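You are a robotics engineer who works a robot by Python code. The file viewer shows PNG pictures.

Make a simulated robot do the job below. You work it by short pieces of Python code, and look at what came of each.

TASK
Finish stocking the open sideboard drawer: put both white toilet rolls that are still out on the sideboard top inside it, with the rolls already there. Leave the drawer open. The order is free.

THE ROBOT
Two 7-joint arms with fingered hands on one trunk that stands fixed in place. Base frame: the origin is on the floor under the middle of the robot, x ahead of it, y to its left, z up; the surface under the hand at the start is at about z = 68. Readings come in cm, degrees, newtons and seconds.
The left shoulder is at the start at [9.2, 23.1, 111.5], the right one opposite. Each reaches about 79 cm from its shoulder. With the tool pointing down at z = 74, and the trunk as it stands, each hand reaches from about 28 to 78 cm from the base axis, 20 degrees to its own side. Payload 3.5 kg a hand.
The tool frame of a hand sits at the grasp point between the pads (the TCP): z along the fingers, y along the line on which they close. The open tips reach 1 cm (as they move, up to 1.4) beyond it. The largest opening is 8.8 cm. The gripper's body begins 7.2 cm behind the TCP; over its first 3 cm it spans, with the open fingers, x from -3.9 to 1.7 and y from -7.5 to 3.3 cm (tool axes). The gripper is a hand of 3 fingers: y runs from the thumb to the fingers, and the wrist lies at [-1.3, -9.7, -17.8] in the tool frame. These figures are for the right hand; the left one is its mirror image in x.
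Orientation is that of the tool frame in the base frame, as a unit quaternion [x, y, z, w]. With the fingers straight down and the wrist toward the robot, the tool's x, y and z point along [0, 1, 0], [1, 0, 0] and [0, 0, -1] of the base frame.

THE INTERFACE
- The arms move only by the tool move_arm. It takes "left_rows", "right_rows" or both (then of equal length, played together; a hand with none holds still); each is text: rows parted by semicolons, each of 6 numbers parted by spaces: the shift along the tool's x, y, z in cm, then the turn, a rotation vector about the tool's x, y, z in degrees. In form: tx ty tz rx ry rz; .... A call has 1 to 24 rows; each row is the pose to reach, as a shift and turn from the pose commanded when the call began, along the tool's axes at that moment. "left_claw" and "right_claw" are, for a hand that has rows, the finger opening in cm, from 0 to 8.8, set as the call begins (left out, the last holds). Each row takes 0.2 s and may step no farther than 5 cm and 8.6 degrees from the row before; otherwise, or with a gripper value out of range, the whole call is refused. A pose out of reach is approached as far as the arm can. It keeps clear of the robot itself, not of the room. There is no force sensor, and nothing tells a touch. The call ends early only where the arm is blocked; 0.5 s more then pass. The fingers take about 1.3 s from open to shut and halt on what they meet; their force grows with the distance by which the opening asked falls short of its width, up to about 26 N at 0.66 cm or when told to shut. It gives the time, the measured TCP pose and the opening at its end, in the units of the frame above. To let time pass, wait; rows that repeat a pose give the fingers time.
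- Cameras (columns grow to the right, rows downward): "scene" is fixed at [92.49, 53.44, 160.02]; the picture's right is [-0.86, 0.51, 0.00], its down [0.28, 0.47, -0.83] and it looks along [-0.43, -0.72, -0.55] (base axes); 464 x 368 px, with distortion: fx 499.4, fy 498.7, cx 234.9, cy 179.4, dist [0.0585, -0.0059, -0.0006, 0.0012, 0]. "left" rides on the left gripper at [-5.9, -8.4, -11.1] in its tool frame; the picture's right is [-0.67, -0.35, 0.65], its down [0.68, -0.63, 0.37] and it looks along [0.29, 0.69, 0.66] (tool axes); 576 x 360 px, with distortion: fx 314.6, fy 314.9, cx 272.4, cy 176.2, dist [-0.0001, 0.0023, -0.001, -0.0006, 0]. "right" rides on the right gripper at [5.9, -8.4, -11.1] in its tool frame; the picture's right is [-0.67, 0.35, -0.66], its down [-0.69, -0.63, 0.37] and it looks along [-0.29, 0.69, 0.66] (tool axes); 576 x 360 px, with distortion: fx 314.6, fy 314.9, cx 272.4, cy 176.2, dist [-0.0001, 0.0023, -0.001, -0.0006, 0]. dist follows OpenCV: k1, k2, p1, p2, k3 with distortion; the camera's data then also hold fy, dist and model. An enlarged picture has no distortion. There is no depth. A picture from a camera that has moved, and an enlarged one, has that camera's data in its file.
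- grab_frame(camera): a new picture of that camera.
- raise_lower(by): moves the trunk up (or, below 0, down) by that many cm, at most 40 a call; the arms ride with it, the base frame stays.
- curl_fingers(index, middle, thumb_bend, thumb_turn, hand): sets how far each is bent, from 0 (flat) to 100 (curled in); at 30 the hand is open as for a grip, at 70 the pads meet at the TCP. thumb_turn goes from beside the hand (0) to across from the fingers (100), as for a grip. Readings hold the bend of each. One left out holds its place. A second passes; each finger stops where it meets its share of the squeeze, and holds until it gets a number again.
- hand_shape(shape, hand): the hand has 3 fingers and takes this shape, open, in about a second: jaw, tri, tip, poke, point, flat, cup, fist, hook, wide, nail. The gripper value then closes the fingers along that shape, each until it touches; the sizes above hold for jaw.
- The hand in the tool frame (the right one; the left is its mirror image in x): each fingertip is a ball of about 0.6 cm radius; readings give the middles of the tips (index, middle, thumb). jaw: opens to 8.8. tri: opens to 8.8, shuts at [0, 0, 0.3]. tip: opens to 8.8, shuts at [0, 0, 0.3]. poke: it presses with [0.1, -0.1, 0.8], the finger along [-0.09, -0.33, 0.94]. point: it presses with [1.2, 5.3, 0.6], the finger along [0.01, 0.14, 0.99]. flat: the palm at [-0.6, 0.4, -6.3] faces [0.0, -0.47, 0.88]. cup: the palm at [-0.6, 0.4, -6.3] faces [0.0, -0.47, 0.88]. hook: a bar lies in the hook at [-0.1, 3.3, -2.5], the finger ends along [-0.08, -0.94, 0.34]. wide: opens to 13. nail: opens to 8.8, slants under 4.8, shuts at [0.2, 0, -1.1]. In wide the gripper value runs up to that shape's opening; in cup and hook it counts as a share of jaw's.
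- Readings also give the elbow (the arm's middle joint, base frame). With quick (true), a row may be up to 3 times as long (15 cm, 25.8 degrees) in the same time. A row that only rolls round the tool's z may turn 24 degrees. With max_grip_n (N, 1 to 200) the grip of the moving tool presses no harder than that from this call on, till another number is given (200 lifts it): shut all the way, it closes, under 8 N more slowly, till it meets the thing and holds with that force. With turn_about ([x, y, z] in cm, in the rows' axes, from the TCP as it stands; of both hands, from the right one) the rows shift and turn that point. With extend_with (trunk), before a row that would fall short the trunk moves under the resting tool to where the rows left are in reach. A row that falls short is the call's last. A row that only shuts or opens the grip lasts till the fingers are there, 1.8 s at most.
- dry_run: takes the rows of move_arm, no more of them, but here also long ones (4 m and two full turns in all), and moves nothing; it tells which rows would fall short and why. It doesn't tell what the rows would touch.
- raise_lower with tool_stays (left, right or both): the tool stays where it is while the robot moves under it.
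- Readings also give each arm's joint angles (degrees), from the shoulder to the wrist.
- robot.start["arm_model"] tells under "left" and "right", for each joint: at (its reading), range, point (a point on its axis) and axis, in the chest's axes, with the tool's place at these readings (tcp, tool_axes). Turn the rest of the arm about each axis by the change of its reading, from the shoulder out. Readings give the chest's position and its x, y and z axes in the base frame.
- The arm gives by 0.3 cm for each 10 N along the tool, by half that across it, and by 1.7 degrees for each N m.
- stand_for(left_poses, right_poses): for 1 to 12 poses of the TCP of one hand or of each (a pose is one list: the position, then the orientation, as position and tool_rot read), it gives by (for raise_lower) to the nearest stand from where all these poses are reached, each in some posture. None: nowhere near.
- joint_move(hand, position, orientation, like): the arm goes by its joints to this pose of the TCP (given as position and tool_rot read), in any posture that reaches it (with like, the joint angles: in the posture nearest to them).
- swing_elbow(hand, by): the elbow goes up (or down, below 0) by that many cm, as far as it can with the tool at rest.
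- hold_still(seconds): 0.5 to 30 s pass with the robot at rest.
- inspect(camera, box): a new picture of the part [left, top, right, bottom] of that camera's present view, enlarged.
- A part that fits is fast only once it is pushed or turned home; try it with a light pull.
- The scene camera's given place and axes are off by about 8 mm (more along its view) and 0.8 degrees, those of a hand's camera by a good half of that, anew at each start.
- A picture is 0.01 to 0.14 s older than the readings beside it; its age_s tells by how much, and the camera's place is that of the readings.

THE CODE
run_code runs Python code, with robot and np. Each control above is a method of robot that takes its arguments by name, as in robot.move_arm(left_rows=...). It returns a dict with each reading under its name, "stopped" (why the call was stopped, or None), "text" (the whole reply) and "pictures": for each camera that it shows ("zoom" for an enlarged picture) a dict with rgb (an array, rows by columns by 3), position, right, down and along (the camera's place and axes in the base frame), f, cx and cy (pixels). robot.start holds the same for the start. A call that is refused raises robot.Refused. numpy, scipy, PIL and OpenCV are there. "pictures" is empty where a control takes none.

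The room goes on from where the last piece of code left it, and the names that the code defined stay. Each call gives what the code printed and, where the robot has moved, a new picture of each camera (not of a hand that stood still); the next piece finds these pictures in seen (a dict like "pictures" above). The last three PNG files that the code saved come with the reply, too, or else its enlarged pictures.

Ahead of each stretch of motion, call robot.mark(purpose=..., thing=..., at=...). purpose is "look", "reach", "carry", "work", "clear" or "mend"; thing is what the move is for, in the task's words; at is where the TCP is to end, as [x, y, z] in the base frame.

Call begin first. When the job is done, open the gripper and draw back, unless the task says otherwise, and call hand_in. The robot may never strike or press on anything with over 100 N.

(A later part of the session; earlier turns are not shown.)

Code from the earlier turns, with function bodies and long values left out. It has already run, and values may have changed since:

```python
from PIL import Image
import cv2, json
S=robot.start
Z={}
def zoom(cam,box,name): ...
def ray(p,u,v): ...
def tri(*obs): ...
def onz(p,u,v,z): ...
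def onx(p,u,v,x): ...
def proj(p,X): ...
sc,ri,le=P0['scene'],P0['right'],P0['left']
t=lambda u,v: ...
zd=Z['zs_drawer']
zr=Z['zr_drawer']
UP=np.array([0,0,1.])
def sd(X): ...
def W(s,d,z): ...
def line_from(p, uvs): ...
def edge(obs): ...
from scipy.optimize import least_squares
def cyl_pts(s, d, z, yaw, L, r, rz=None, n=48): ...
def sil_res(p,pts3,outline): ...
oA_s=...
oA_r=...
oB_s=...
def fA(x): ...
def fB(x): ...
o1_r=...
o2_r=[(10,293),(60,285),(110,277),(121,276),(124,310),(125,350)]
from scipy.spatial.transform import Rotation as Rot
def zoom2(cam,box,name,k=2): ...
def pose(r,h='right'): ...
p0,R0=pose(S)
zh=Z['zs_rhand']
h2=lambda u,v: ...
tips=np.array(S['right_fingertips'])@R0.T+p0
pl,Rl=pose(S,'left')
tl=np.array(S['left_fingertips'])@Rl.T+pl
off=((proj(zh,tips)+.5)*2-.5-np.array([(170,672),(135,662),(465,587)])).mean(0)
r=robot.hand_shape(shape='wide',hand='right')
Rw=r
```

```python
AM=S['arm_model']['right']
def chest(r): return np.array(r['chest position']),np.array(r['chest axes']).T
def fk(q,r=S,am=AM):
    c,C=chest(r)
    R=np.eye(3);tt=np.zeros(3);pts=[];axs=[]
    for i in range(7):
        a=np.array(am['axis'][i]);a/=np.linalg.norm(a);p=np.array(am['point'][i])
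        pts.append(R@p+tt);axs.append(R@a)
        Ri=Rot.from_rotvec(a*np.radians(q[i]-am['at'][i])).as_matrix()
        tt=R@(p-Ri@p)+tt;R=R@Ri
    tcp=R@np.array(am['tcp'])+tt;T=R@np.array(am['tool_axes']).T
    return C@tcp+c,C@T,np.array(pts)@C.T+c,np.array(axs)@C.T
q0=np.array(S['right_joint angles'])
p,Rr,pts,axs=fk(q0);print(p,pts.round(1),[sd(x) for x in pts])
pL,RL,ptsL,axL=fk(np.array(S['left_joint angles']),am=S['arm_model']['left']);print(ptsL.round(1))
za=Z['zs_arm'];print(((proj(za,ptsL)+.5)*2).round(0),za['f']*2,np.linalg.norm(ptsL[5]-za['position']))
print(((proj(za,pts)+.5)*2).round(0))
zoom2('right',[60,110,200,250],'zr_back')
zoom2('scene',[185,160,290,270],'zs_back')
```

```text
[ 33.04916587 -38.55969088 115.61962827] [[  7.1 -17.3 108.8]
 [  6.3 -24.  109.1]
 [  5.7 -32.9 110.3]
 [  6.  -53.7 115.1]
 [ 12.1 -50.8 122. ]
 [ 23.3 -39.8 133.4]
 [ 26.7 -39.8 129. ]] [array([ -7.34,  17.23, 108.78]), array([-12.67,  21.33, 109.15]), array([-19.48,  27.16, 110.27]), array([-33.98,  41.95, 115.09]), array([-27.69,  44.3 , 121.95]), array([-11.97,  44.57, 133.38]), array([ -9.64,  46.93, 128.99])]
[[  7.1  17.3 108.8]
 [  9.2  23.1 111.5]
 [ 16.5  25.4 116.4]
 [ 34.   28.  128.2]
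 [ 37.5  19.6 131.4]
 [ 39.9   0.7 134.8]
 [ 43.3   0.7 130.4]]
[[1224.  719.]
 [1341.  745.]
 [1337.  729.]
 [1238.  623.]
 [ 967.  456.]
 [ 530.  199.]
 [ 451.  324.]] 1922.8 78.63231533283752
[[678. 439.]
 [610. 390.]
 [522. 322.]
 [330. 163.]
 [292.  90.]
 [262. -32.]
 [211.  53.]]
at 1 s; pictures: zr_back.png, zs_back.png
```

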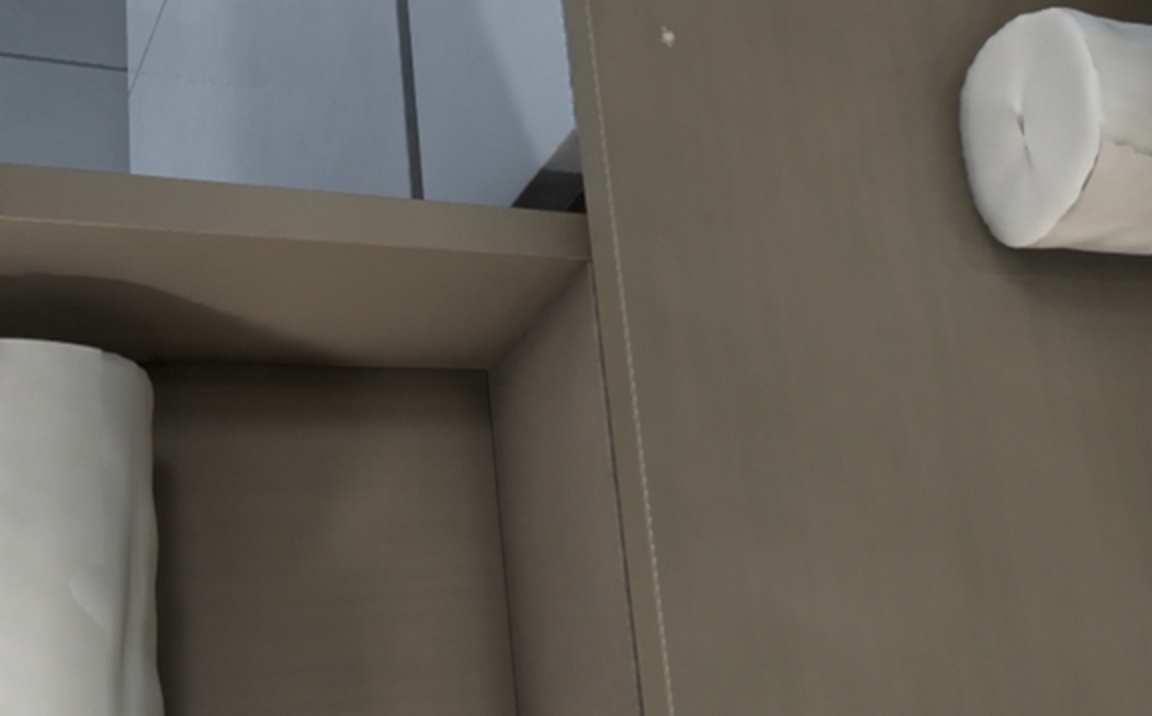

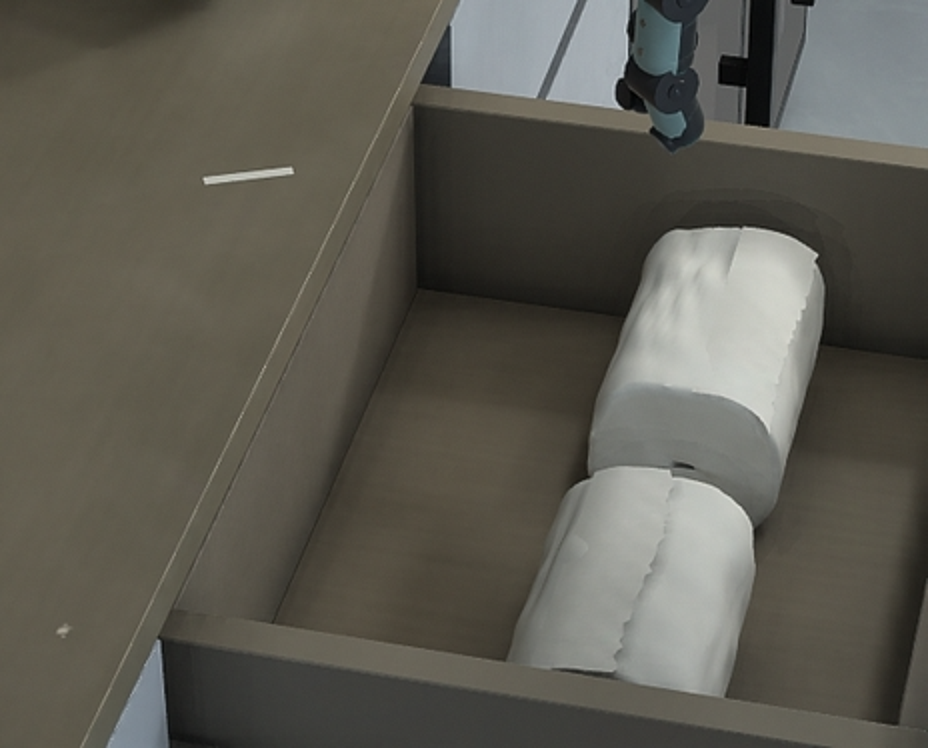

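```python
import copy
def adj(p,dx,Rt=None):
    # dx: translation(3), rotvec deg(3) in camera axes
    q=dict(p);M=np.array([p['right'],p['down'],p['along']]).T
    u,_,vt=np.linalg.svd(M);M=u@vt
    q['position']=np.array(p['position'])+M@dx[:3]
    M2=M@Rot.from_rotvec(np.radians(dx[3:])).as_matrix()
    q['right'],q['down'],q['along']=M2.T
    return q
def line_res(p,X0,dirv,uvs):
    out=[]
    n=np.cross(X0-p['position'],dirv);n/=np.linalg.norm(n)
    for uv in uvs:
        o,d=ray(p,*uv);out.append(np.degrees(n@d))
    return out
def pt_res(p,X,uv):
    return list(np.degrees((proj(p,X)[0]-np.array(uv))/p['f']))
zb=Z['zs_back'];zrb=Z['zr_back'];zhw=Z['zs_rhand_w']
pw,Rw_=pose(Rw);tipsW=np.array(Rw['right_fingertips'])@Rw_.T+pw
riw=seen['right']
H2=lambda L:[h2(*a) for a in L]
T3=lambda L:[t(*a) for a in L]
names='ang H dedge dlow zlow dwall zfloor zrim snear sfar dfront dback'.split()
def model(x):
    cs,cr=x[:6],x[6:12];m=dict(zip(names,x[12:24]));P=x[24:]
    a=np.radians(m['ang']);Aa=np.array([np.cos(a),np.sin(a),0]);Na=np.array([np.sin(a),-np.cos(a),0])
    w=lambda s,d,z:Aa*s+Na*d+UP*z
    sS=lambda p:adj(p,cs);sR=lambda p:adj(p,cr)
    b,rb,dd,rd,s0,r0=sS(zb),sR(zrb),sS(zd),sR(zr),sS(sc),sR(ri)
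    res=[]
    pts=[np.r_[P[0:2],m['H']],np.r_[P[2:4],m['H']],np.r_[P[4:6],m['H']],P[6:9]]
    res+=pt_res(b,pts[0],h2(64,631))+pt_res(rb,pts[0],h2(667,37))
    res+=pt_res(b,pts[1],h2(205,181))+pt_res(rd,pts[1],(337,236))
    res+=pt_res(b,pts[2],h2(293,171))+pt_res(rd,pts[2],(308.5,259))
    res+=pt_res(sS(Z['zs_rollA']),pts[3],(269,203))+pt_res(rb,pts[3],h2(1021,125))
    X=w(0,m['dedge'],m['H'])
    res+=line_res(b,X,Aa,H2([(440,0),(292,310),(84,740)]))+line_res(rb,X,Aa,H2([(587,0),(625,330),(671,710)]))+line_res(rd,X,Aa,[(291,355)])
    X=w(0,m['dwall'],m['zfloor'])
    res+=line_res(b,X,Aa,H2([(417,289),(275,620)]))+line_res(rb,X,Aa,H2([(488,371),(518,712)]))+line_res(rd,X,Aa,[(241,355)])
    res+=line_res(rb,w(m['snear'],0,m['zfloor']),Na,H2([(488,371),(160,362)]))
    res+=line_res(b,w(m['sfar'],0,m['zfloor']),Na,H2([(417,289),(620,315),(925,359)]))
    res+=line_res(b,w(m['sfar'],0,m['zrim']),Na,H2([(416,103),(925,166)]))
    res+=line_res(b,w(m['snear'],0,m['zrim']),Na,H2([(180,609),(510,661),(898,724)]))
    res+=line_res(rb,w(m['snear'],0,m['zrim']),Na,H2([(588,259),(0,218)]))
    res+=line_res(b,w(m['sfar'],m['dwall'],0),UP,H2([(414,110),(417,289)]))
    res+=line_res(rb,w(m['snear'],m['dwall'],0),UP,H2([(488,371),(588,266)]))
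    X=w(0,m['dedge'],m['zlow'])
    res+=line_res(b,X,Aa,H2([(455,10),(412,105),(160,638)]))+line_res(rb,X,Aa,H2([(563,0),(593,270),(640,712)]))
    res=list(np.array(res)/0.04)
    hs=sS(zh)
    for X,uv in zip(tips,[(170,672),(135,662),(465,587)]): res+=list(np.array(pt_res(hs,X,h2(*uv)))/0.12)
    for X,uv in zip(tl[1:],[(225,675),(523,540)]): res+=list(np.array(pt_res(sS(Z['zs_lhand']),X,h2(*uv)))/0.15)
    for X,uv in zip(tips[:2],[(862,492),(910,541)]): res+=list(np.array(pt_res(r0,X,t(*uv)))/0.4)
    res+=list(cs/np.array([.5,.5,.8,.5,.5,.5]))+list(cr/np.array([.3,.3,.4,.3,.3,.3]))
    res+=[(m['dlow']-58)/5,(m['dfront']-33.6)/5,(m['dback']-88)/5]
    return np.array(res)
x0=np.r_[np.zeros(12),45.4,83,58.3,58,81,59.5,69,79,16.5,-17.6,33.6,88,59.6,-27.2,43.3,-48.1,40,-46.9,64.3,-37,86.7]
r=least_squares(model,x0);xb=r.x
cov=np.linalg.inv(r.jac.T@r.jac);sg=np.sqrt(np.diag(cov))
print(xb[:12].round(2));print({n:(round(v,2),round(s_,2)) for n,v,s_ in zip(names,xb[12:24],sg[12:24])});print(xb[24:].round(2));print(r.fun.round(1))
```

```text
[ 0.16  0.2   0.52 -0.28 -0.31  0.69 -0.11  0.15  0.14 -0.09  0.45 -0.01]
{'ang': (np.float64(44.99), np.float64(0.19)), 'H': (np.float64(82.11), np.float64(0.25)), 'dedge': (np.float64(59.53), np.float64(0.17)), 'dlow': (np.float64(58.0), np.float64(5.0)), 'zlow': (np.float64(80.13), np.float64(0.27)), 'dwall': (np.float64(60.34), np.float64(0.2)), 'zfloor': (np.float64(67.94), np.float64(0.34)), 'zrim': (np.float64(78.09), np.float64(0.26)), 'snear': (np.float64(16.8), np.float64(0.26)), 'sfar': (np.float64(-17.03), np.float64(0.36)), 'dfront': (np.float64(33.6), np.float64(5.0)), 'dback': (np.float64(88.0), np.float64(5.0))}
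[ 60.09 -27.51  43.78 -48.83  40.41 -47.6   65.02 -37.41  85.78]
[ 0.6  0.   0.3 -0.1 -0.7 -0.1 -0.3  0.1 -0.7 -0.2 -0.2  0.  -0.1 -0.
 -0.   0.   0.8  0.3  0.8 -1.  -1.2  0.2  1.  -0.  -0.7  0.  -0.1 -1.
 -0.1 -1.  -0.4  0.6 -0.  -0.5  0.3 -0.4  0.2  0.2 -0.5  0.3  0.3 -0.1
 -0.   1.7  0.4 -0.3 -0.2  0.5  0.6 -0.9  0.   0.1  0.6 -0.3 -0.4  0.3
 -0.  -0.3 -0.5  0.2  0.   0.6 -0.5 -0.3  0.3  0.4  0.7 -0.6 -0.6  1.4
 -0.4  0.5  0.3 -0.3  1.5 -0.   0.   0.   0. ]
at 1 s; pictures: none, as the robot has not moved
```

```python
CS,CR=xb[:6],xb[6:12]
cS=lambda p:adj(p,CS);cR=lambda p:adj(p,CR)
ang=np.radians(45.0)
A=np.array([np.cos(ang),np.sin(ang),0]);N=np.array([np.sin(ang),-np.cos(ang),0])
H=82.1;ZF=68.0
def sup_pts(s,d,z,yaw,L,a,b,e=2,n=64):
    y=np.radians(yaw);ax=N*np.cos(y)+A*np.sin(y);sidev=np.cross(UP,ax)
    th=np.linspace(0,2*np.pi,n,endpoint=False)
    f=lambda c:np.sign(c)*np.abs(c)**(2/e)
    c=W(s,d,z);out=[]
    for sg_ in(1,-1):
        for dl,k in((0,.3),(.3,0)):
            ring=np.outer(f(np.cos(th)),sidev)*(a-k)+np.outer(f(np.sin(th)),UP)*(b-k)
            out.append(c+sg_*ax*(L/2-dl)+ring)
    return np.vstack(out)
zA,zAr,zB=cS(Z['zs_rollA']),cR(Z['zr_rollA']),cS(Z['zs_rollB'])
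def fA(x):
    P=sup_pts(x[0],x[1],H+x[5],*x[2:]);return np.r_[sil_res(zA,P,oA_s),sil_res(zAr,P,oA_r)]
r=least_squares(fA,[19,78,2,11.5,4,4,2.1]);xA=r.x;print('A s d yaw L a b e',r.x.round(2),np.abs(r.fun).max(),r.fun.std())
def fB(x):
    P=sup_pts(x[0],x[1],H+x[5],*x[2:]);return np.r_[sil_res(zB,P,oB_s),(x[5]-xA[5])*.5,(x[6]-xA[6])*.5]
r=least_squares(fB,[-22,73,-15,11.5,4,4,2.1]);xB=r.x;print('B',r.x.round(2),np.abs(r.fun).max(),r.fun.std())
o1_b=H2([(590,477),(612,467),(670,470),(710,481),(740,503),(753,530),(754,575),(742,630),(725,692),(509,660),(522,610),(545,545),(560,505),(572,487)])
o2_b=H2([(668,233),(700,227),(745,227),(785,234),(815,252),(824,290),(820,335),(800,410),(780,490),(765,520),(589,470),(590,425),(600,385),(625,320),(642,270),(652,247)])
XD=[]
for nm,os_,or_,x0 in(('1',o1_b,o1_r,[8,45,90,11.5,3.9,3.9,2.5]),('2',o2_b,o2_r,[-9,45,90,11.5,3.9,3.9,2.5])):
    def f(x):
        P=sup_pts(x[0],x[1],ZF+x[5],*x[2:]);return np.r_[sil_res(cS(zb),P,os_),sil_res(cR(zr),P,or_)]
    r=least_squares(f,x0);print(nm,r.x.round(2),np.abs(r.fun).max(),r.fun.std());XD.append(r.x)
def overlay(p,ptsets,name,k=2):
    im=cv2.resize(p['rgb'],None,fx=k,fy=k,interpolation=cv2.INTER_CUBIC)
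    for P in ptsets:
        for uv in proj(p,P):
            if np.all(np.abs(uv)<5000): cv2.circle(im,tuple(int(round(a)) for a in (uv+.5)*k-.5),1,(255,0,0),-1)
    Image.fromarray(im).save(name+'.png')
rollP=lambda x,z0:sup_pts(x[0],x[1],z0+x[5],*x[2:])
overlay(cS(zb),[rollP(x,ZF) for x in XD],'o1')
overlay(zAr,[rollP(xA,H)],'o2')
overlay(zB,[rollP(xB,H)],'o3')
_A,_N=A,N
print('cab lower',edge([(cS(sc),[t(0,866),t(400,400),t(750,5)]),(cR(ri),[t(1190,0),t(1335,335)]),(le,[t(50,352),t(375,0)])]))
print('door bottom',edge([(cS(sc),[t(0,745),t(190,548),t(533,187)]),(cR(ri),[t(1480,0),t(1728,400)]),(le,[t(0,325),t(240,0)])]))
print('back',[sd(onz(cR(ri),*t(*uv),H)) for uv in [(743,150),(850,560),(975,1070)]])
print('front in',[sd(onz(cS(zd),*uv,78.1)) for uv in [(357,61),(324,245)]])
print('bottles',[sd(onz(cS(sc),*t(*uv),H)) for uv in [(545,335),(595,342),(648,344),(705,323),(757,324),(165,1005),(190,935)]])
```

```text
A s d yaw L a b e [19.45 78.3   1.48 12.05  3.87  3.9   2.7 ] 0.16318011951589925 0.07543159334012421
B [-21.76  73.23 -16.06  11.77   3.8    4.     2.61] 0.09575223467309542 0.050185688601220725
1 [ 8.57 45.51 90.3  11.93  4.01  4.04  2.53] 0.2672094531098374 0.12199424858933848
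2 [-8.44 45.42 88.76 11.71  3.87  3.93  3.41] 0.23407409493037304 0.09812792796327396
cab lower (array([ 59.83, 122.48]), array([ 0.04, -0.26,  0.21, -0.03,  0.02,  0.04, -0.03]))
door bottom (array([ 59.76, 126.43]), array([ 0.01, -0.  , -0.07, -0.05, -0.28, -0.22,  0.6 ]))
back [array([47.71, 89.92, 82.1 ]), array([11.43, 90.27, 82.1 ]), array([-22.25,  89.89,  82.1 ])]
front in [array([-16.6 ,  34.39,  78.1 ]), array([17.15, 33.99, 78.1 ])]
bottles [array([-46.69,  85.62,  82.1 ]), array([-46.23,  79.35,  82.1 ]), array([-47.09,  73.21,  82.1 ]), array([-53.91,  68.14,  82.1 ]), array([-54.98,  62.08,  82.1 ]), array([50.03, 77.2 , 82.1 ]), array([44.55, 78.68, 82.1 ])]
at 1 s; pictures: o1.png, o2.png, o3.png
```

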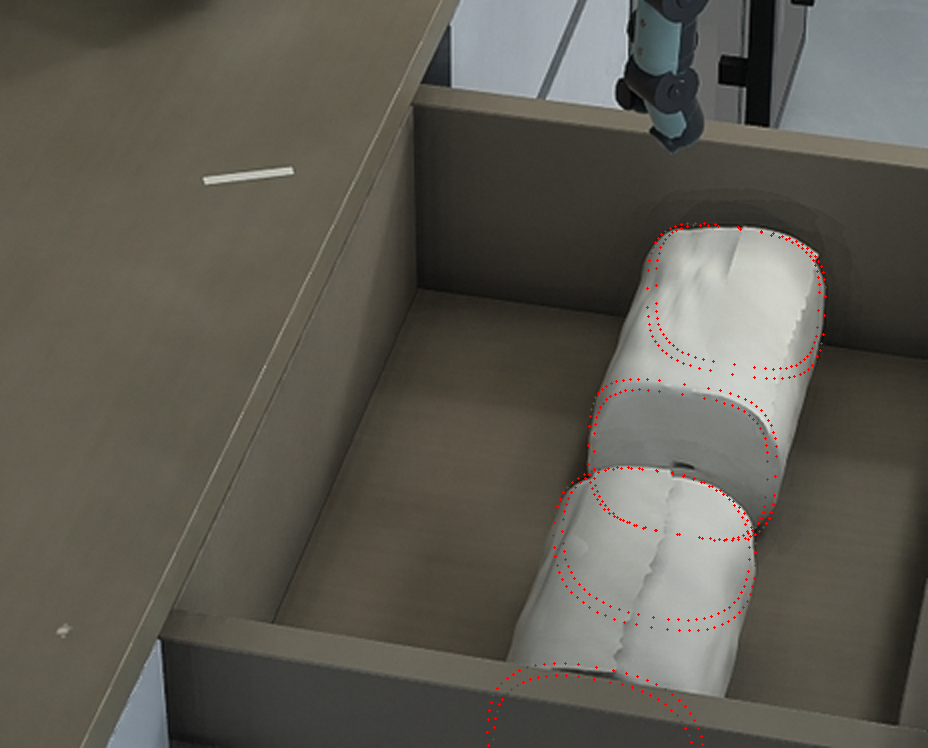

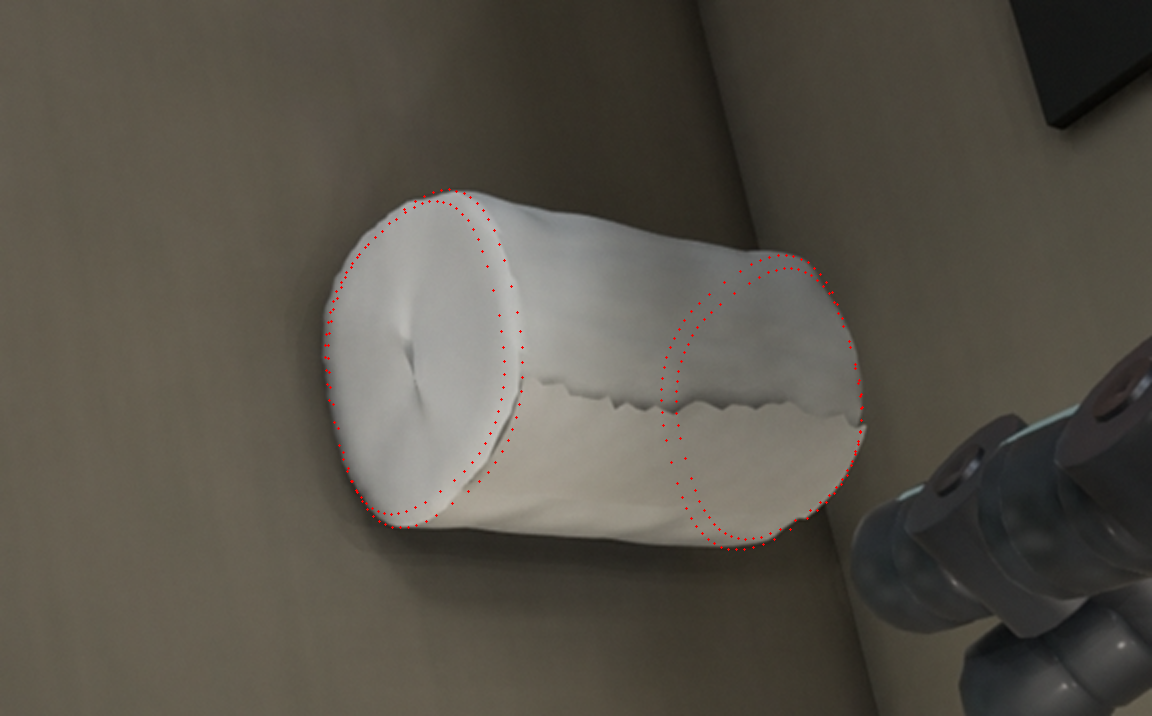

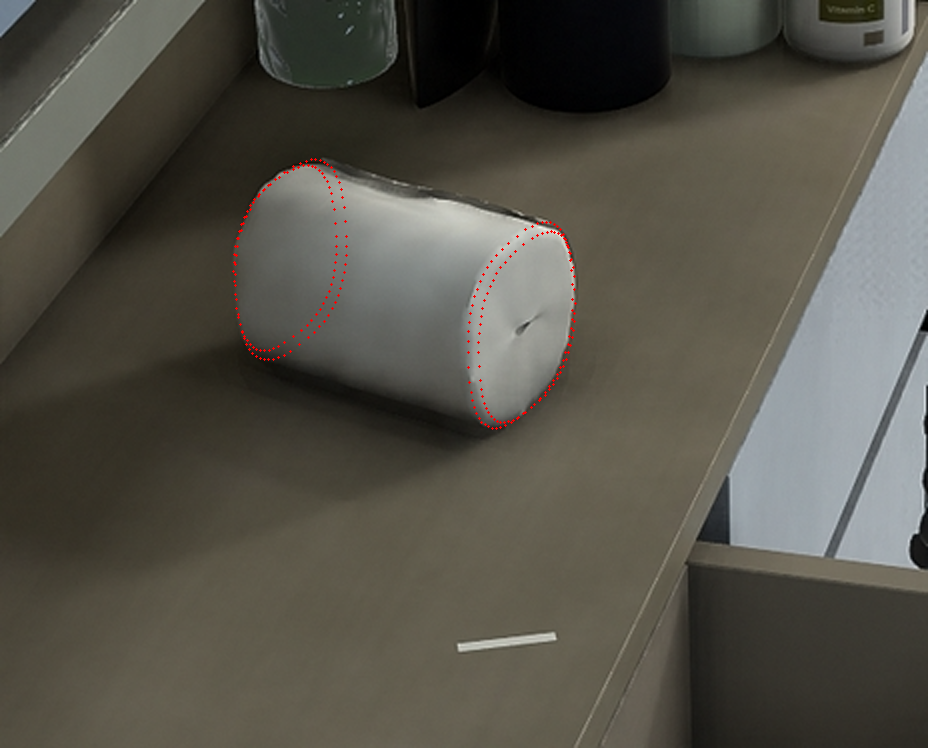

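```python
for n,a,b in [('mPIP',(130,528),(1075,480)),('mDIP',(125,620),(975,515)),('mtip',(135,662),(910,541)),('iMCP',(255,402),(1165,365)),('iPIP',(212,552),(985,435)),('iDIP',(190,628),(905,470)),('itip',(170,672),(860,490))]:
    X,e=tri((cS(zh),*h2(*a)),(cR(ri),*t(*b)))
    print(n,((X-p0)@R0).round(2),e)
def ori(head,tilt=0,lean=0):
    # head: direction of tool y, deg from +d toward +s ; tilt: wrist leans to tool +x ; lean: wrist leans to tool -y
    h=np.radians(head);y=N*np.cos(h)+A*np.sin(h);z=-UP;x=np.cross(y,z)
    R=np.array([x,y,z]).T
    return R@Rot.from_rotvec([-np.radians(lean),0,0]).as_matrix()@Rot.from_rotvec([0,-np.radians(tilt),0]).as_matrix()
def row(pc,Rc,p,R):
    return np.r_[Rc.T@(p-pc),np.degrees(Rot.from_matrix(Rc.T@R).as_rotvec())]
def txt(rows): return '; '.join(' '.join(f'{v:.3f}' for v in r_) for r_ in rows)
print(ori(90,20).round(2), sd(ori(90,20)[:,2]), sd(ori(0,0,10)[:,2]))
cur=pose(Rw)
for tilt in (0,10,20,30):
    seq=[(W(5,58,95),ori(75,tilt)),(W(19.3,70,92),ori(91.5,tilt)),(W(19.45,78.3,87.6),ori(91.5,tilt))]
    r=robot.dry_run(right_rows=txt([row(*cur,*x) for x in seq]));print('A',tilt,r['text'])
for tilt in (0,15):
    seq=[(W(-12,56,96),ori(60,tilt)),(W(-20,66,92),ori(74,tilt)),(W(-21.8,73.2,87.6),ori(74,tilt)),(W(-21.8,73.2,91),ori(74,tilt)),(W(-9,52,90),ori(0,tilt)),(W(-8.3,54.5,73.6),ori(0,tilt))]
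    r=robot.dry_run(right_rows=txt([row(*cur,*x) for x in seq]));print('B',tilt,r['text'])
```

```text
mPIP [-1.3   5.01 -3.37] [0.04, 0.04]
mDIP [-1.2   5.35 -0.97] [0.13, 0.13]
mtip [-1.    5.1   0.34] [0.01, 0.01]
iMCP [ 0.95  2.41 -6.88] [0.07, 0.07]
iPIP [ 0.81  3.8  -3.23] [0.15, 0.15]
iDIP [ 0.69  4.43 -1.16] [0.11, 0.11]
itip [0.54 4.89 0.16] [0.02, 0.02]
[[-0.66  0.71  0.24]
 [ 0.66  0.71 -0.24]
 [-0.34  0.   -0.94]] [ 0.    0.34 -0.94] [-0.    0.17 -0.98]
A 0 right hand would fall short: row 3 (row 3: the arm is stretched; short by 1.1 cm and 0.0 degrees; the last pose is in reach with the trunk moved by -15.0 cm; with extend_with the robot looks for a place from which the rows are in reach)
right fingertips at the last pose, as now bent (base frame): [[73.5, -36.1, 88.9], [74.4, -37.1, 88.7], [64.2, -46.6, 88.9]]
A 10 every row is in reach
right fingertips at the last pose, as now bent (base frame): [[73.3, -36.0, 88.8], [74.3, -37.0, 88.8], [64.1, -46.5, 88.9]]
A 20 every row is in reach
right fingertips at the last pose, as now bent (base frame): [[73.2, -35.8, 88.7], [74.1, -36.9, 88.9], [63.9, -46.3, 88.9]]
A 30 every row is in reach
right fingertips at the last pose, as now bent (base frame): [[73.1, -35.7, 88.5], [74.0, -36.7, 89.0], [63.8, -46.2, 88.8]]
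B 0 right hand would fall short: row 5, 6 (row 5: joint 4 at its end (1 is at the shoulder); short by 2.4 cm and 7.0 degrees; another posture of the arm reaches the last pose; with extend_with the robot looks for a place from which the rows are in reach)
right fingertips at the last pose, as now bent (base frame): [[37.9, -49.0, 74.9], [36.8, -49.9, 74.7], [27.6, -39.5, 74.9]]
B 15 right hand would fall short: row 5 (row 5: joint 1, 4 at its end (1 is at the shoulder); short by 2.0 cm and 5.0 degrees; another posture of the arm reaches the last pose; with extend_with the robot looks for a place from which the rows are in reach)
right fingertips at the last pose, as now bent (base frame): [[38.1, -48.8, 74.8], [37.0, -49.7, 74.9], [27.8, -39.2, 74.9]]
at 1 s; pictures: scene
```

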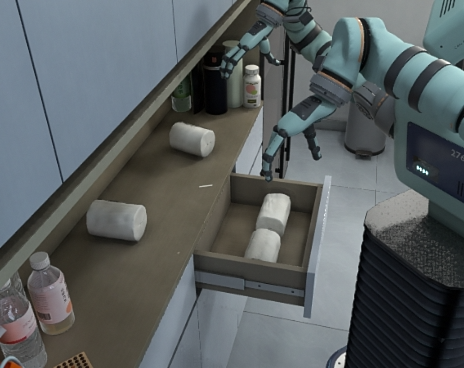

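```python
from scipy.interpolate import BSpline
def bez(ctrl,n=400,k=None):
    C=np.array(ctrl,float);k=min(3,len(C)-1) if k is None else k
    kn=np.r_[np.zeros(k),np.linspace(0,1,len(C)-k+1),np.ones(k)]
    return BSpline(kn,C,k)(np.linspace(0,1,n))
def P_(w): return W(*w[:3]),ori(*w[3:])
def timed(dense,v=3.6,wv=6.5,acc=1.2,end=0.5):
    ps=[P_(w) for w in dense]
    ds=[max(np.linalg.norm(b[0]-a[0]),np.degrees(Rot.from_matrix(a[1].T@b[1]).magnitude())*v/wv) for a,b in zip(ps,ps[1:])]
    L=np.r_[0,np.cumsum(ds)]
    for n in range(2,60):
        i=np.arange(n);st=np.minimum(v,np.minimum(acc*(i+1),end+acc*.7*(n-1-i)))
        if st.sum()>=L[-1]:break
    u=np.cumsum(st)/st.sum()*L[-1]
    return np.array([[np.interp(x,L,dense[:,j]) for j in range(dense.shape[1])] for x in u])
lim=np.array(AM['range'])
def ik(q,p,R,r=S):
    q=q.copy()
    for it in range(60):
        pp,RR,pts,axs=fk(q,r)
        e=np.r_[(p-pp)/20,Rot.from_matrix(R@RR.T).as_rotvec()]
        if np.linalg.norm(e)<1e-4:break
        J=np.vstack([np.cross(axs,pp-pts).T/20,axs.T])
        dq=np.degrees(J.T@np.linalg.solve(J@J.T+1e-4*np.eye(6),e))
        q=np.clip(q+np.clip(dq,-5,5),lim[:,0],lim[:,1])
    return q,np.linalg.norm(e)
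def cab_clear(X):
    s_,d_,z_=sd(X);a=59.5-d_;b=122.4-z_
    return np.hypot(a,b) if a>0 and b>0 else max(a,b)
def sim(ws,q,r=S,show=True):
    for w in ws:
        q,e=ik(q,*P_(w),r);_,_,pts,_=fk(q,r)
        cl=min(cab_clear(pts[3]+(pts[5]-pts[3])*u) for u in np.linspace(0,1,12))
        if show:print(np.round(w,1),'q',q.round(0),'elb',sd(pts[3]).round(0),'wr',sd(pts[5]).round(0),'cab',round(cl,1),'err' if e>1e-2 else '')
    return q
w0=np.r_[sd(cur[0]),45,0]
yb=np.radians(xB[2]);axB=np.array([np.sin(yb),np.cos(yb)])
gB=np.r_[xB[:2],88.1,90+xB[2],15]
preB=gB+np.r_[-4*axB,5.5,0,0]
path1=timed(bez([w0,[-9,51.5,102,54,5],[-15,56,94.5,66,12],preB]))
q=sim(path1,q0);q=sim([gB],q)
carB=timed(bez([gB,gB+[0,0,3.5,0,0],[-15,67,91.5,50,15],[-3,54,91,0,15],[-3,52.8,86,0,15],[-7.5,53.2,81,0,15]]))
print();q=sim(carB,q);q=sim([[-7.8,54.4,74.1,0,15]],q)
seq=[P_(w) for w in list(path1[1::3])+[gB]+list(carB[1::2])+[[-7.8,54.4,74.1,0,15]]]
print(len(seq),robot.dry_run(right_rows=txt([row(*cur,*x) for x in seq]))['text'])
```

```text
[ -4.2  51.  114.4  45.7   0.4] q [ -26.   93.   86.  123.  143. -118.   73.] elb [-34.  42. 114.] wr [-12.  45. 132.] cab 14.4 
[ -5.1  51.2 112.3  47.2   1.2] q [ -25.   89.   84.  126.  140. -116.   69.] elb [-35.  41. 112.] wr [-13.  45. 130.] cab 14.3 
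[ -6.4  51.6 109.3  49.6   2.6] q [ -24.   83.   79.  130.  137. -114.   63.] elb [-36.  40. 110.] wr [-14.  46. 127.] cab 13.9 
[ -7.9  52.2 106.4  52.3   4.1] q [ -22.   77.   75.  132.  133. -114.   56.] elb [-37.  39. 106.] wr [-16.  46. 124.] cab 13.2 
[ -9.5  53.2 103.6  55.1   5.7] q [ -20.   70.   71.  133.  130. -115.   48.] elb [-37.  38. 103.] wr [-17.  47. 121.] cab 12.3 
[-11.1  54.5 101.1  58.2   7.3] q [ -17.   64.   67.  132.  127. -117.   39.] elb [-37.  37. 100.] wr [-19.  48. 119.] cab 11.6 
[-12.9  56.2  98.8  61.3   9. ] q [ -13.   58.   65.  129.  125. -120.   30.] elb [-36.  36.  96.] wr [-21.  50. 117.] cab 11.0 
[-14.6  58.3  97.   64.4  10.6] q [  -9.   54.   63.  124.  123. -123.   21.] elb [-34.  36.  94.] wr [-22.  52. 115.] cab 10.6 
[-16.3  60.8  95.5  67.2  12. ] q [  -5.   51.   63.  118.  122. -126.   13.] elb [-33.  37.  93.] wr [-24.  55. 113.] cab 10.3 
[-17.9  63.6  94.5  69.8  13.3] q [  -0.   51.   62.  110.  121. -129.    5.] elb [-31.  38.  92.] wr [-26.  58. 112.] cab 10.4 
[-19.1  66.   94.   71.7  14.1] q [   3.   51.   62.  103.  119. -131.   -2.] elb [-30.  39.  92.] wr [-27.  60. 112.] cab 10.9 
[-20.   67.8  93.7  73.   14.6] q [   6.   52.   62.   98.  118. -133.   -6.] elb [-29.  40.  92.] wr [-28.  62. 111.] cab 11.1 
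[-20.5  69.   93.6  73.7  14.9] q [   8.   53.   62.   94.  117. -133.   -9.] elb [-29.  41.  92.] wr [-29.  63. 111.] cab 11.3 
[-20.7  69.4  93.6  73.9  15. ] q [   9.   53.   62.   93.  117. -133.  -10.] elb [-29.  41.  93.] wr [-29.  63. 111.] cab 11.3 
[-21.8  73.2  88.1  73.9  15. ] q [  20.   48.   64.   80.  102. -134.  -25.] elb [-24.  43.  91.] wr [-30.  67. 106.] cab 16.8 

[-21.6  73.1  89.2  73.4  15. ] q [  20.   49.   64.   81.  104. -134.  -22.] elb [-24.  44.  91.] wr [-30.  67. 107.] cab 15.7 
[-20.5  72.1  90.7  69.5  15. ] q [  17.   49.   62.   88.  104. -133.  -15.] elb [-25.  43.  91.] wr [-28.  66. 108.] cab 14.2 
[-18.8  70.4  91.3  63.2  15. ] q [  15.   46.   60.   97.  102. -131.   -5.] elb [-25.  42.  90.] wr [-26.  63. 109.] cab 13.6 
[-17.1  68.8  91.5  56.8  15. ] q [  12.   44.   58.  106.   98. -129.    5.] elb [-25.  40.  89.] wr [-23.  61. 109.] cab 13.4 
[-15.4  67.1  91.5  50.5  15. ] q [  11.   43.   55.  113.   94. -128.   15.] elb [-26.  39.  88.] wr [-21.  58. 109.] cab 13.5 
[-13.8  65.5  91.4  44.1  15. ] q [   9.   42.   52.  120.   91. -129.   25.] elb [-26.  39.  88.] wr [-18.  56. 109.] cab 13.9 
[-12.2  63.8  91.3  37.8  15. ] q [   8.   42.   47.  125.   88. -131.   38.] elb [-26.  38.  87.] wr [-15.  54. 109.] cab 14.6 
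[-10.6  62.2  91.2  31.4  15. ] q [   7.   42.   43.  130.   86. -135.   51.] elb [-26.  38.  88.] wr [-13.  52. 109.] cab 15.5 
[-9.  60.5 91.1 25.1 15. ] q [   7.   44.   37.  134.   87. -142.   67.] elb [-27.  39.  88.] wr [-10.  50. 109.] cab 16.6 
[-7.5 58.8 90.8 18.7 15. ] q [   6.   49.   30.  137.   90. -148.   87.] elb [-28.  40.  90.] wr [ -7.  49. 108.] cab 17.9 
[-6.  57.  90.3 12.4 15. ] q [   5.   60.   20.  140.   95. -150.  109.] elb [-30.  42.  94.] wr [ -5.  47. 108.] cab 19.3 
[-4.4 55.2 89.4  6.  15. ] q [   7.   73.    8.  141.  100. -148.  130.] elb [-30.  45. 100.] wr [ -2.  45. 107.] cab 21.1 
[-3.8 53.4 86.7  1.  15. ] q [  11.   77.   -5.  142.  100. -148.  144.] elb [-29.  46. 102.] wr [ -1.  44. 104.] cab 24.1 
[-5.1 53.1 84.1  0.1 15. ] q [   5.   71.   -3.  142.   91. -147.  140.] elb [-30.  44.  98.] wr [ -2.  43. 102.] cab 26.3 
[-6.3 53.1 82.4  0.  15. ] q [  -1.   65.   -0.  141.   82. -144.  132.] elb [-31.  41.  96.] wr [ -3.  43. 100.] cab 27.7 
[-7.2 53.2 81.4  0.  15. ] q [  -4.   63.    1.  141.   76. -140.  126.] elb [-32.  40.  95.] wr [-4. 43. 99.] cab 28.5 
[-7.5 53.2 81.   0.  15. ] q [  -5.   63.    2.  141.   74. -138.  125.] elb [-32.  40.  95.] wr [-4. 44. 98.] cab 28.8 
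[-7.8 54.4 74.1  0.  15. ] q [  -6.   58.   -7.  131.   52. -120.  113.] elb [-32.  38.  93.] wr [-4. 45. 92.] cab 34.2 
15 every row is in reach
right fingertips at the last pose, as now bent (base frame): [[38.4, -48.3, 75.3], [37.3, -49.3, 75.4], [28.1, -38.8, 75.4]]
at 1 s; pictures: scene
```

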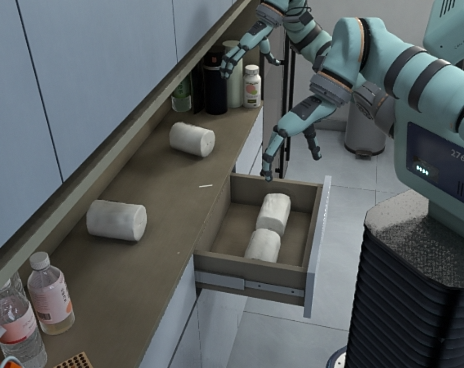

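```python
CMD=[cur[0].copy(),cur[1].copy()]
def report(r):
    p,R=pose(r);y=R[:,1]
    print('t',r['time'],'stopped',r['stopped'],'tcp',sd(p),'cmd',sd(CMD[0]),'rot err',np.degrees(Rot.from_matrix(CMD[1].T@R).as_rotvec()).round(1),'w',r['right_gripper_width'],'bend',r['right_bend'],'tips',r['right_fingertips'],'q',r['right_joint angles'],'elbow',sd(r['right_elbow']),'chest',r['chest position'])
def go(ws,**kw):
    global LAST
    rows=[row(*CMD,*P_(w)) for w in ws]
    r=robot.move_arm(right_rows=txt(rows),**kw)
    CMD[0],CMD[1]=P_(ws[-1]);LAST=r;report(r)
    if r['stopped'] or 'short' in r['text']: print(r['text'])
    return r
robot.mark(purpose='reach',thing='white toilet roll on the right of the sideboard top',at=[float(v) for v in W(*gB[:3]).round(1)])
r=go(path1,right_claw=11.0)
```

```text
t 4.8 stopped None tcp [-20.58  69.19  93.75] cmd [-20.65  69.39  93.6 ] rot err [-0.1 -0.   0. ] w 11.04 bend [22.0, 23.0, 0.0, 100.0] tips [[0.51, 6.11, -0.48], [-0.9, 6.11, -0.34], [0.03, -6.1, -0.45]] q [3.3, 56.0, 60.7, 93.5, 117.5, -125.4, -12.5] elbow [-30.87  40.28  93.94] chest [3.5, -0.22, 109.46]
at 5 s; pictures: scene, right
```

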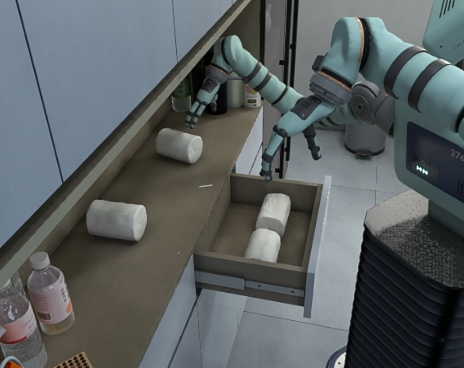

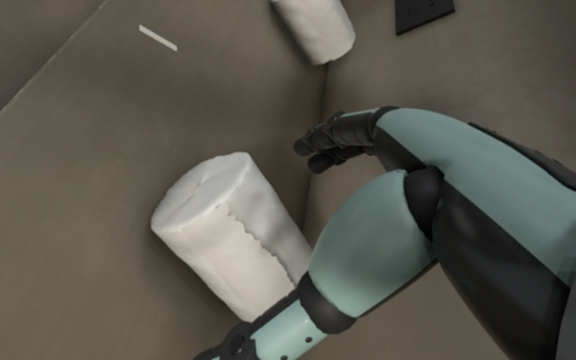

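```python
print(r['text'])
V1=dict(seen)
zoom2('scene',[140,90,240,190],'zs_B1')
zoom2('scene',[140,20,330,170],'zs_arm1')
Image.fromarray(V1['right']['rgb']).resize((1728,1080),Image.BICUBIC).save('r1.png')
```

```text
time: 4.8
left_position: [50.01, -0.77, 116.82]
left_tool_rot: [0.707, 0.707, 0.001, -0.001]
left_gripper_width: 8.76
left_shape: jaw
left_bend: [30.0, 30.0, 30.0, 97.0]
left_fingertips: [[-0.46, 4.86, 0.17], [0.88, 4.97, 0.3], [0.01, -4.98, 0.13]]
left_joint angles: [130.5, 43.8, -72.1, 93.2, 124.8, -114.9, 116.1]
left_elbow: [33.93, 28.02, 128.35]
right_position: [34.37, -63.48, 93.75]
right_tool_rot: [0.504, 0.854, -0.066, 0.113]
right_gripper_width: 11.04
right_shape: wide
right_bend: [22.0, 23.0, 0.0, 100.0]
right_fingertips: [[0.51, 6.11, -0.48], [-0.9, 6.11, -0.34], [0.03, -6.1, -0.45]]
right_joint angles: [3.3, 56.0, 60.7, 93.5, 117.5, -125.4, -12.5]
right_elbow: [6.65, -50.31, 93.94]
right joints allow a turn about the tool's z of: [240.0, -80.0]
trunk travel left (down, up): [-17.5, 28.0]
chest position: [3.5, -0.22, 109.46]
chest axes: [[0.9782, 0.0004, -0.2077], [0.0, 1.0, 0.0019], [0.2077, -0.0018, 0.9782]]
at 5 s; pictures: zs_B1.png, zs_arm1.png, r1.png
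```

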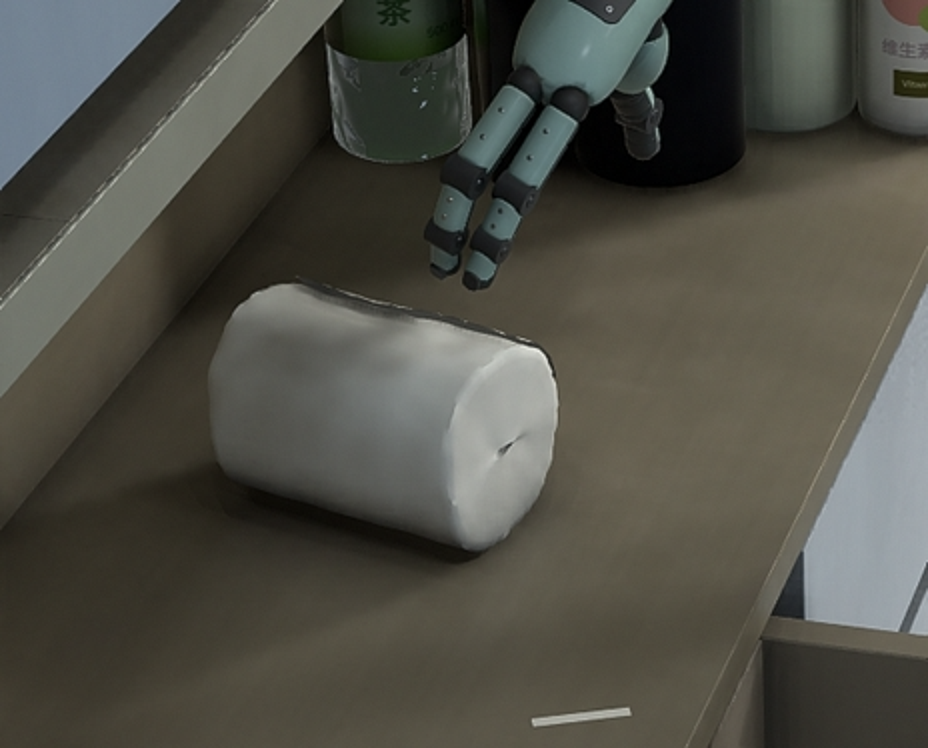

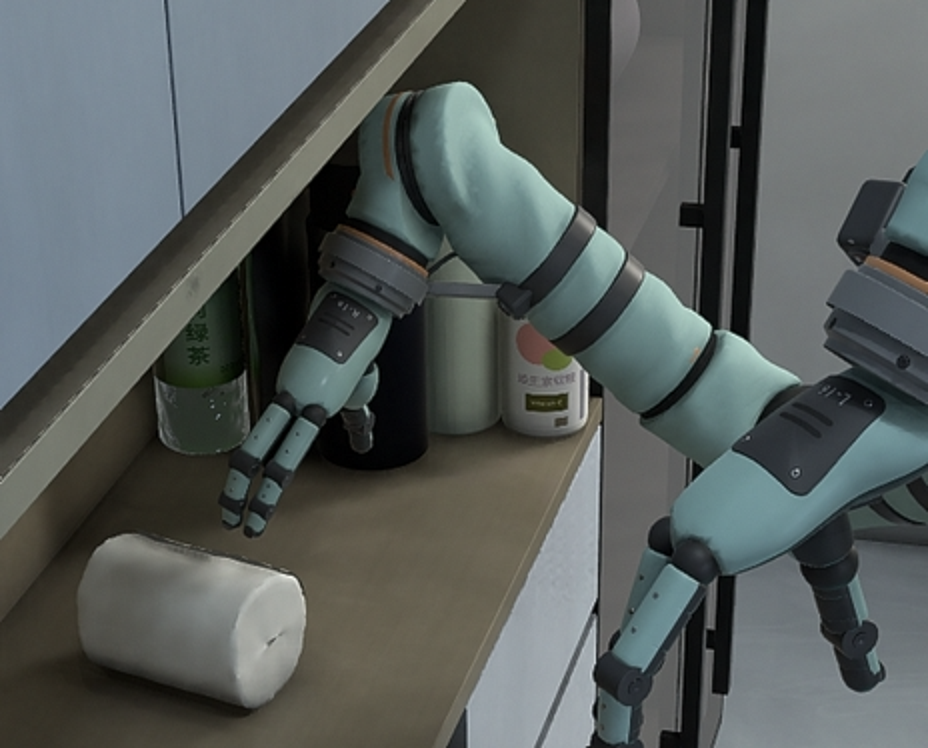

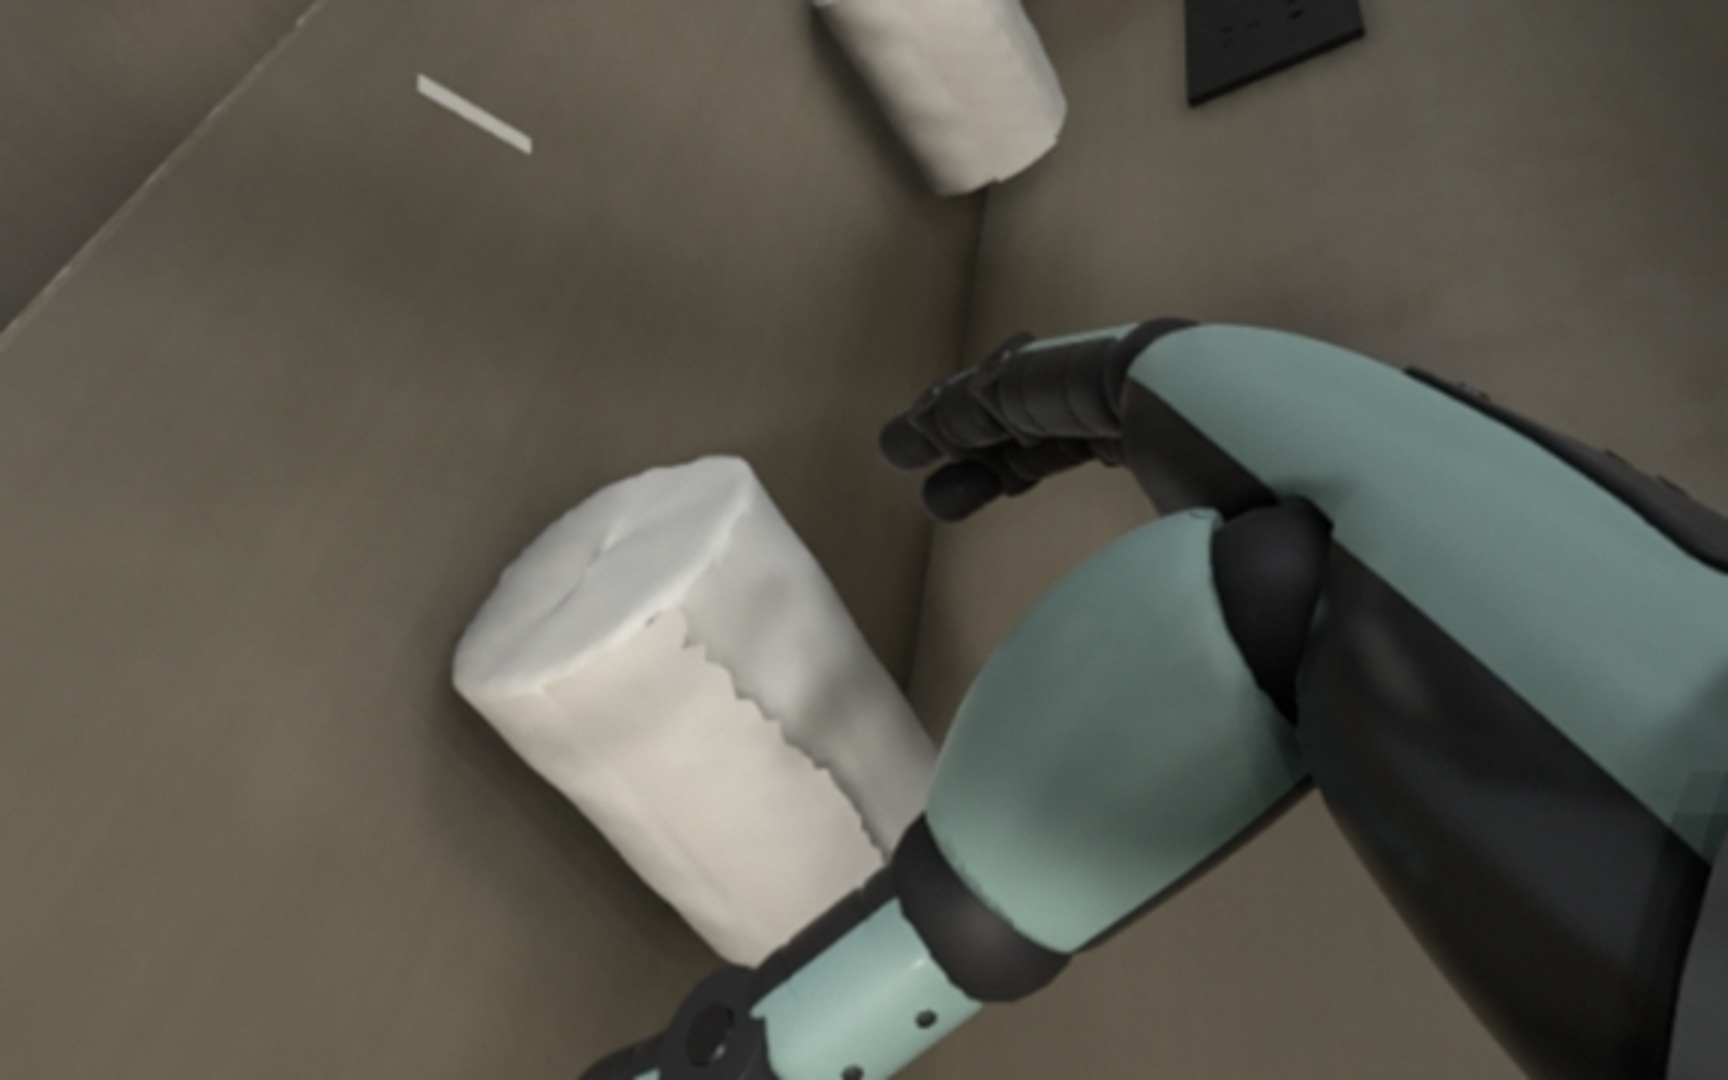

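```python
r1=V1['right'];zB1=Z['zs_B1'];p1,R1=pose(LAST)
tips1=np.array(LAST['right_fingertips'])@R1.T+p1
print('tips pred',((proj(cS(zB1),tips1)+.5)*2-.5).round(0),'obs (479,274),(446,263),(643,143)')
P=xb[24:]
print('strip pred',((proj(cR(r1),[np.r_[P[2:4],H],np.r_[P[4:6],H]])+.5)*3-.5).round(0),'obs (530,147),(419,82)')
def model2(x):
    res=list(model(x[:33]));cs,cr=x[:6],x[6:12];m=dict(zip(names,x[12:24]));P=x[24:33]
    a=np.radians(m['ang']);Aa=np.array([np.cos(a),np.sin(a),0]);Na=np.array([np.sin(a),-np.cos(a),0])
    w=lambda s,d,z:Aa*s+Na*d+UP*z
    c=adj(r1,np.r_[cr]);c['position']=c['position']+x[36:39];e=[]
    e+=pt_res(c,np.r_[P[2:4],m['H']],t(530,147))+pt_res(c,np.r_[P[4:6],m['H']],t(419,82))
    e+=line_res(c,w(0,m['dedge'],m['H']),Aa,T3([(322,0),(150,180),(5,338)]))
    e+=pt_res(c,x[33:36],t(597,557))
    res+=list(np.array(e)/0.15)
    b=adj(zB1,cs)
    res+=list(np.array(pt_res(b,x[33:36],h2(506,448)))/.05)
    for X,uv in zip(tips1+x[36:39],[(479,274),(446,263),(643,143)]): res+=list(np.array(pt_res(b,X,h2(*uv)))/0.08)
    res+=list(x[36:39]/.1)+[(m['zfloor']-68)/.5]
    return np.array(res)
r=least_squares(model2,np.r_[xb,W(-15,69,86),0,0,0]);xb2=r.x
sg=np.sqrt(np.diag(np.linalg.inv(r.jac.T@r.jac)))
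print(xb2[:12].round(2));print({n:(round(float(v),2),round(float(s_),2)) for n,v,s_ in zip(names,xb2[12:24],sg[12:24])});print(sd(xb2[33:36]),xb2[36:].round(2));print(r.fun[-24:].round(1))
CS,CR=xb2[:6],xb2[6:12];H=xb2[13]
oB1_s=H2([(296,281),(360,299),(440,318),(530,341),(550,358),(558,400),(552,465),(535,510),(505,540),(475,551),(450,544),(340,513),(235,480),(217,458),(209,385),(215,350),(232,310),(262,289)])
oB1_r=T3([(738,458),(800,535),(870,645),(935,745),(735,962),(650,885),(555,785),(458,688),(455,660),(480,605),(530,545),(600,490),(660,468),(705,458)])
def fB(x):
    P=sup_pts(x[0],x[1],H+x[5],*x[2:]);return np.r_[sil_res(cS(zB1),P,oB1_s),sil_res(cR(r1),P,oB1_r)]
r=least_squares(fB,[-17,75,-15,11.5,4,4,2.5]);xB=r.x;print('B',r.x.round(2),np.abs(r.fun).max(),r.fun.std())
overlay(cR(r1),[rollP(xB,H),rollP(xA,H)],'o2',3);overlay(cS(zB1),[rollP(xB,H)],'o3')
```

```text
tips pred [[480. 280.]
 [449. 266.]
 [644. 149.]] obs (479,274),(446,263),(643,143)
strip pred [[532. 149.]
 [421.  84.]] obs (530,147),(419,82)
[ 0.17  0.15  0.56 -0.32 -0.3   0.66 -0.13  0.14  0.15 -0.1   0.41  0.  ]
{'ang': (45.0, 0.17), 'H': (82.08, 0.13), 'dedge': (59.5, 0.11), 'dlow': (58.0, 5.0), 'zlow': (80.08, 0.15), 'dwall': (60.29, 0.14), 'zfloor': (67.92, 0.19), 'zrim': (78.07, 0.14), 'snear': (16.81, 0.25), 'sfar': (-16.98, 0.34), 'dfront': (33.6, 5.0), 'dback': (88.0, 5.0)}
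[-15.89  70.22  86.01] [-0.01 -0.03  0.04]
[ 0.   0.   0.   0.2  0.1  0.2  0.3 -0.  -0.2  0.7 -0.2 -0.1 -0.3 -0.2
  0.1  0.5  0.4 -0.  -0.   0.6 -0.1 -0.3  0.4 -0.2]
B [-17.43  75.78 -14.89  11.78   3.83   3.92   2.68] 0.19609094936518032 0.07864331252259271
at 5 s; pictures: o2.png, o3.png
```

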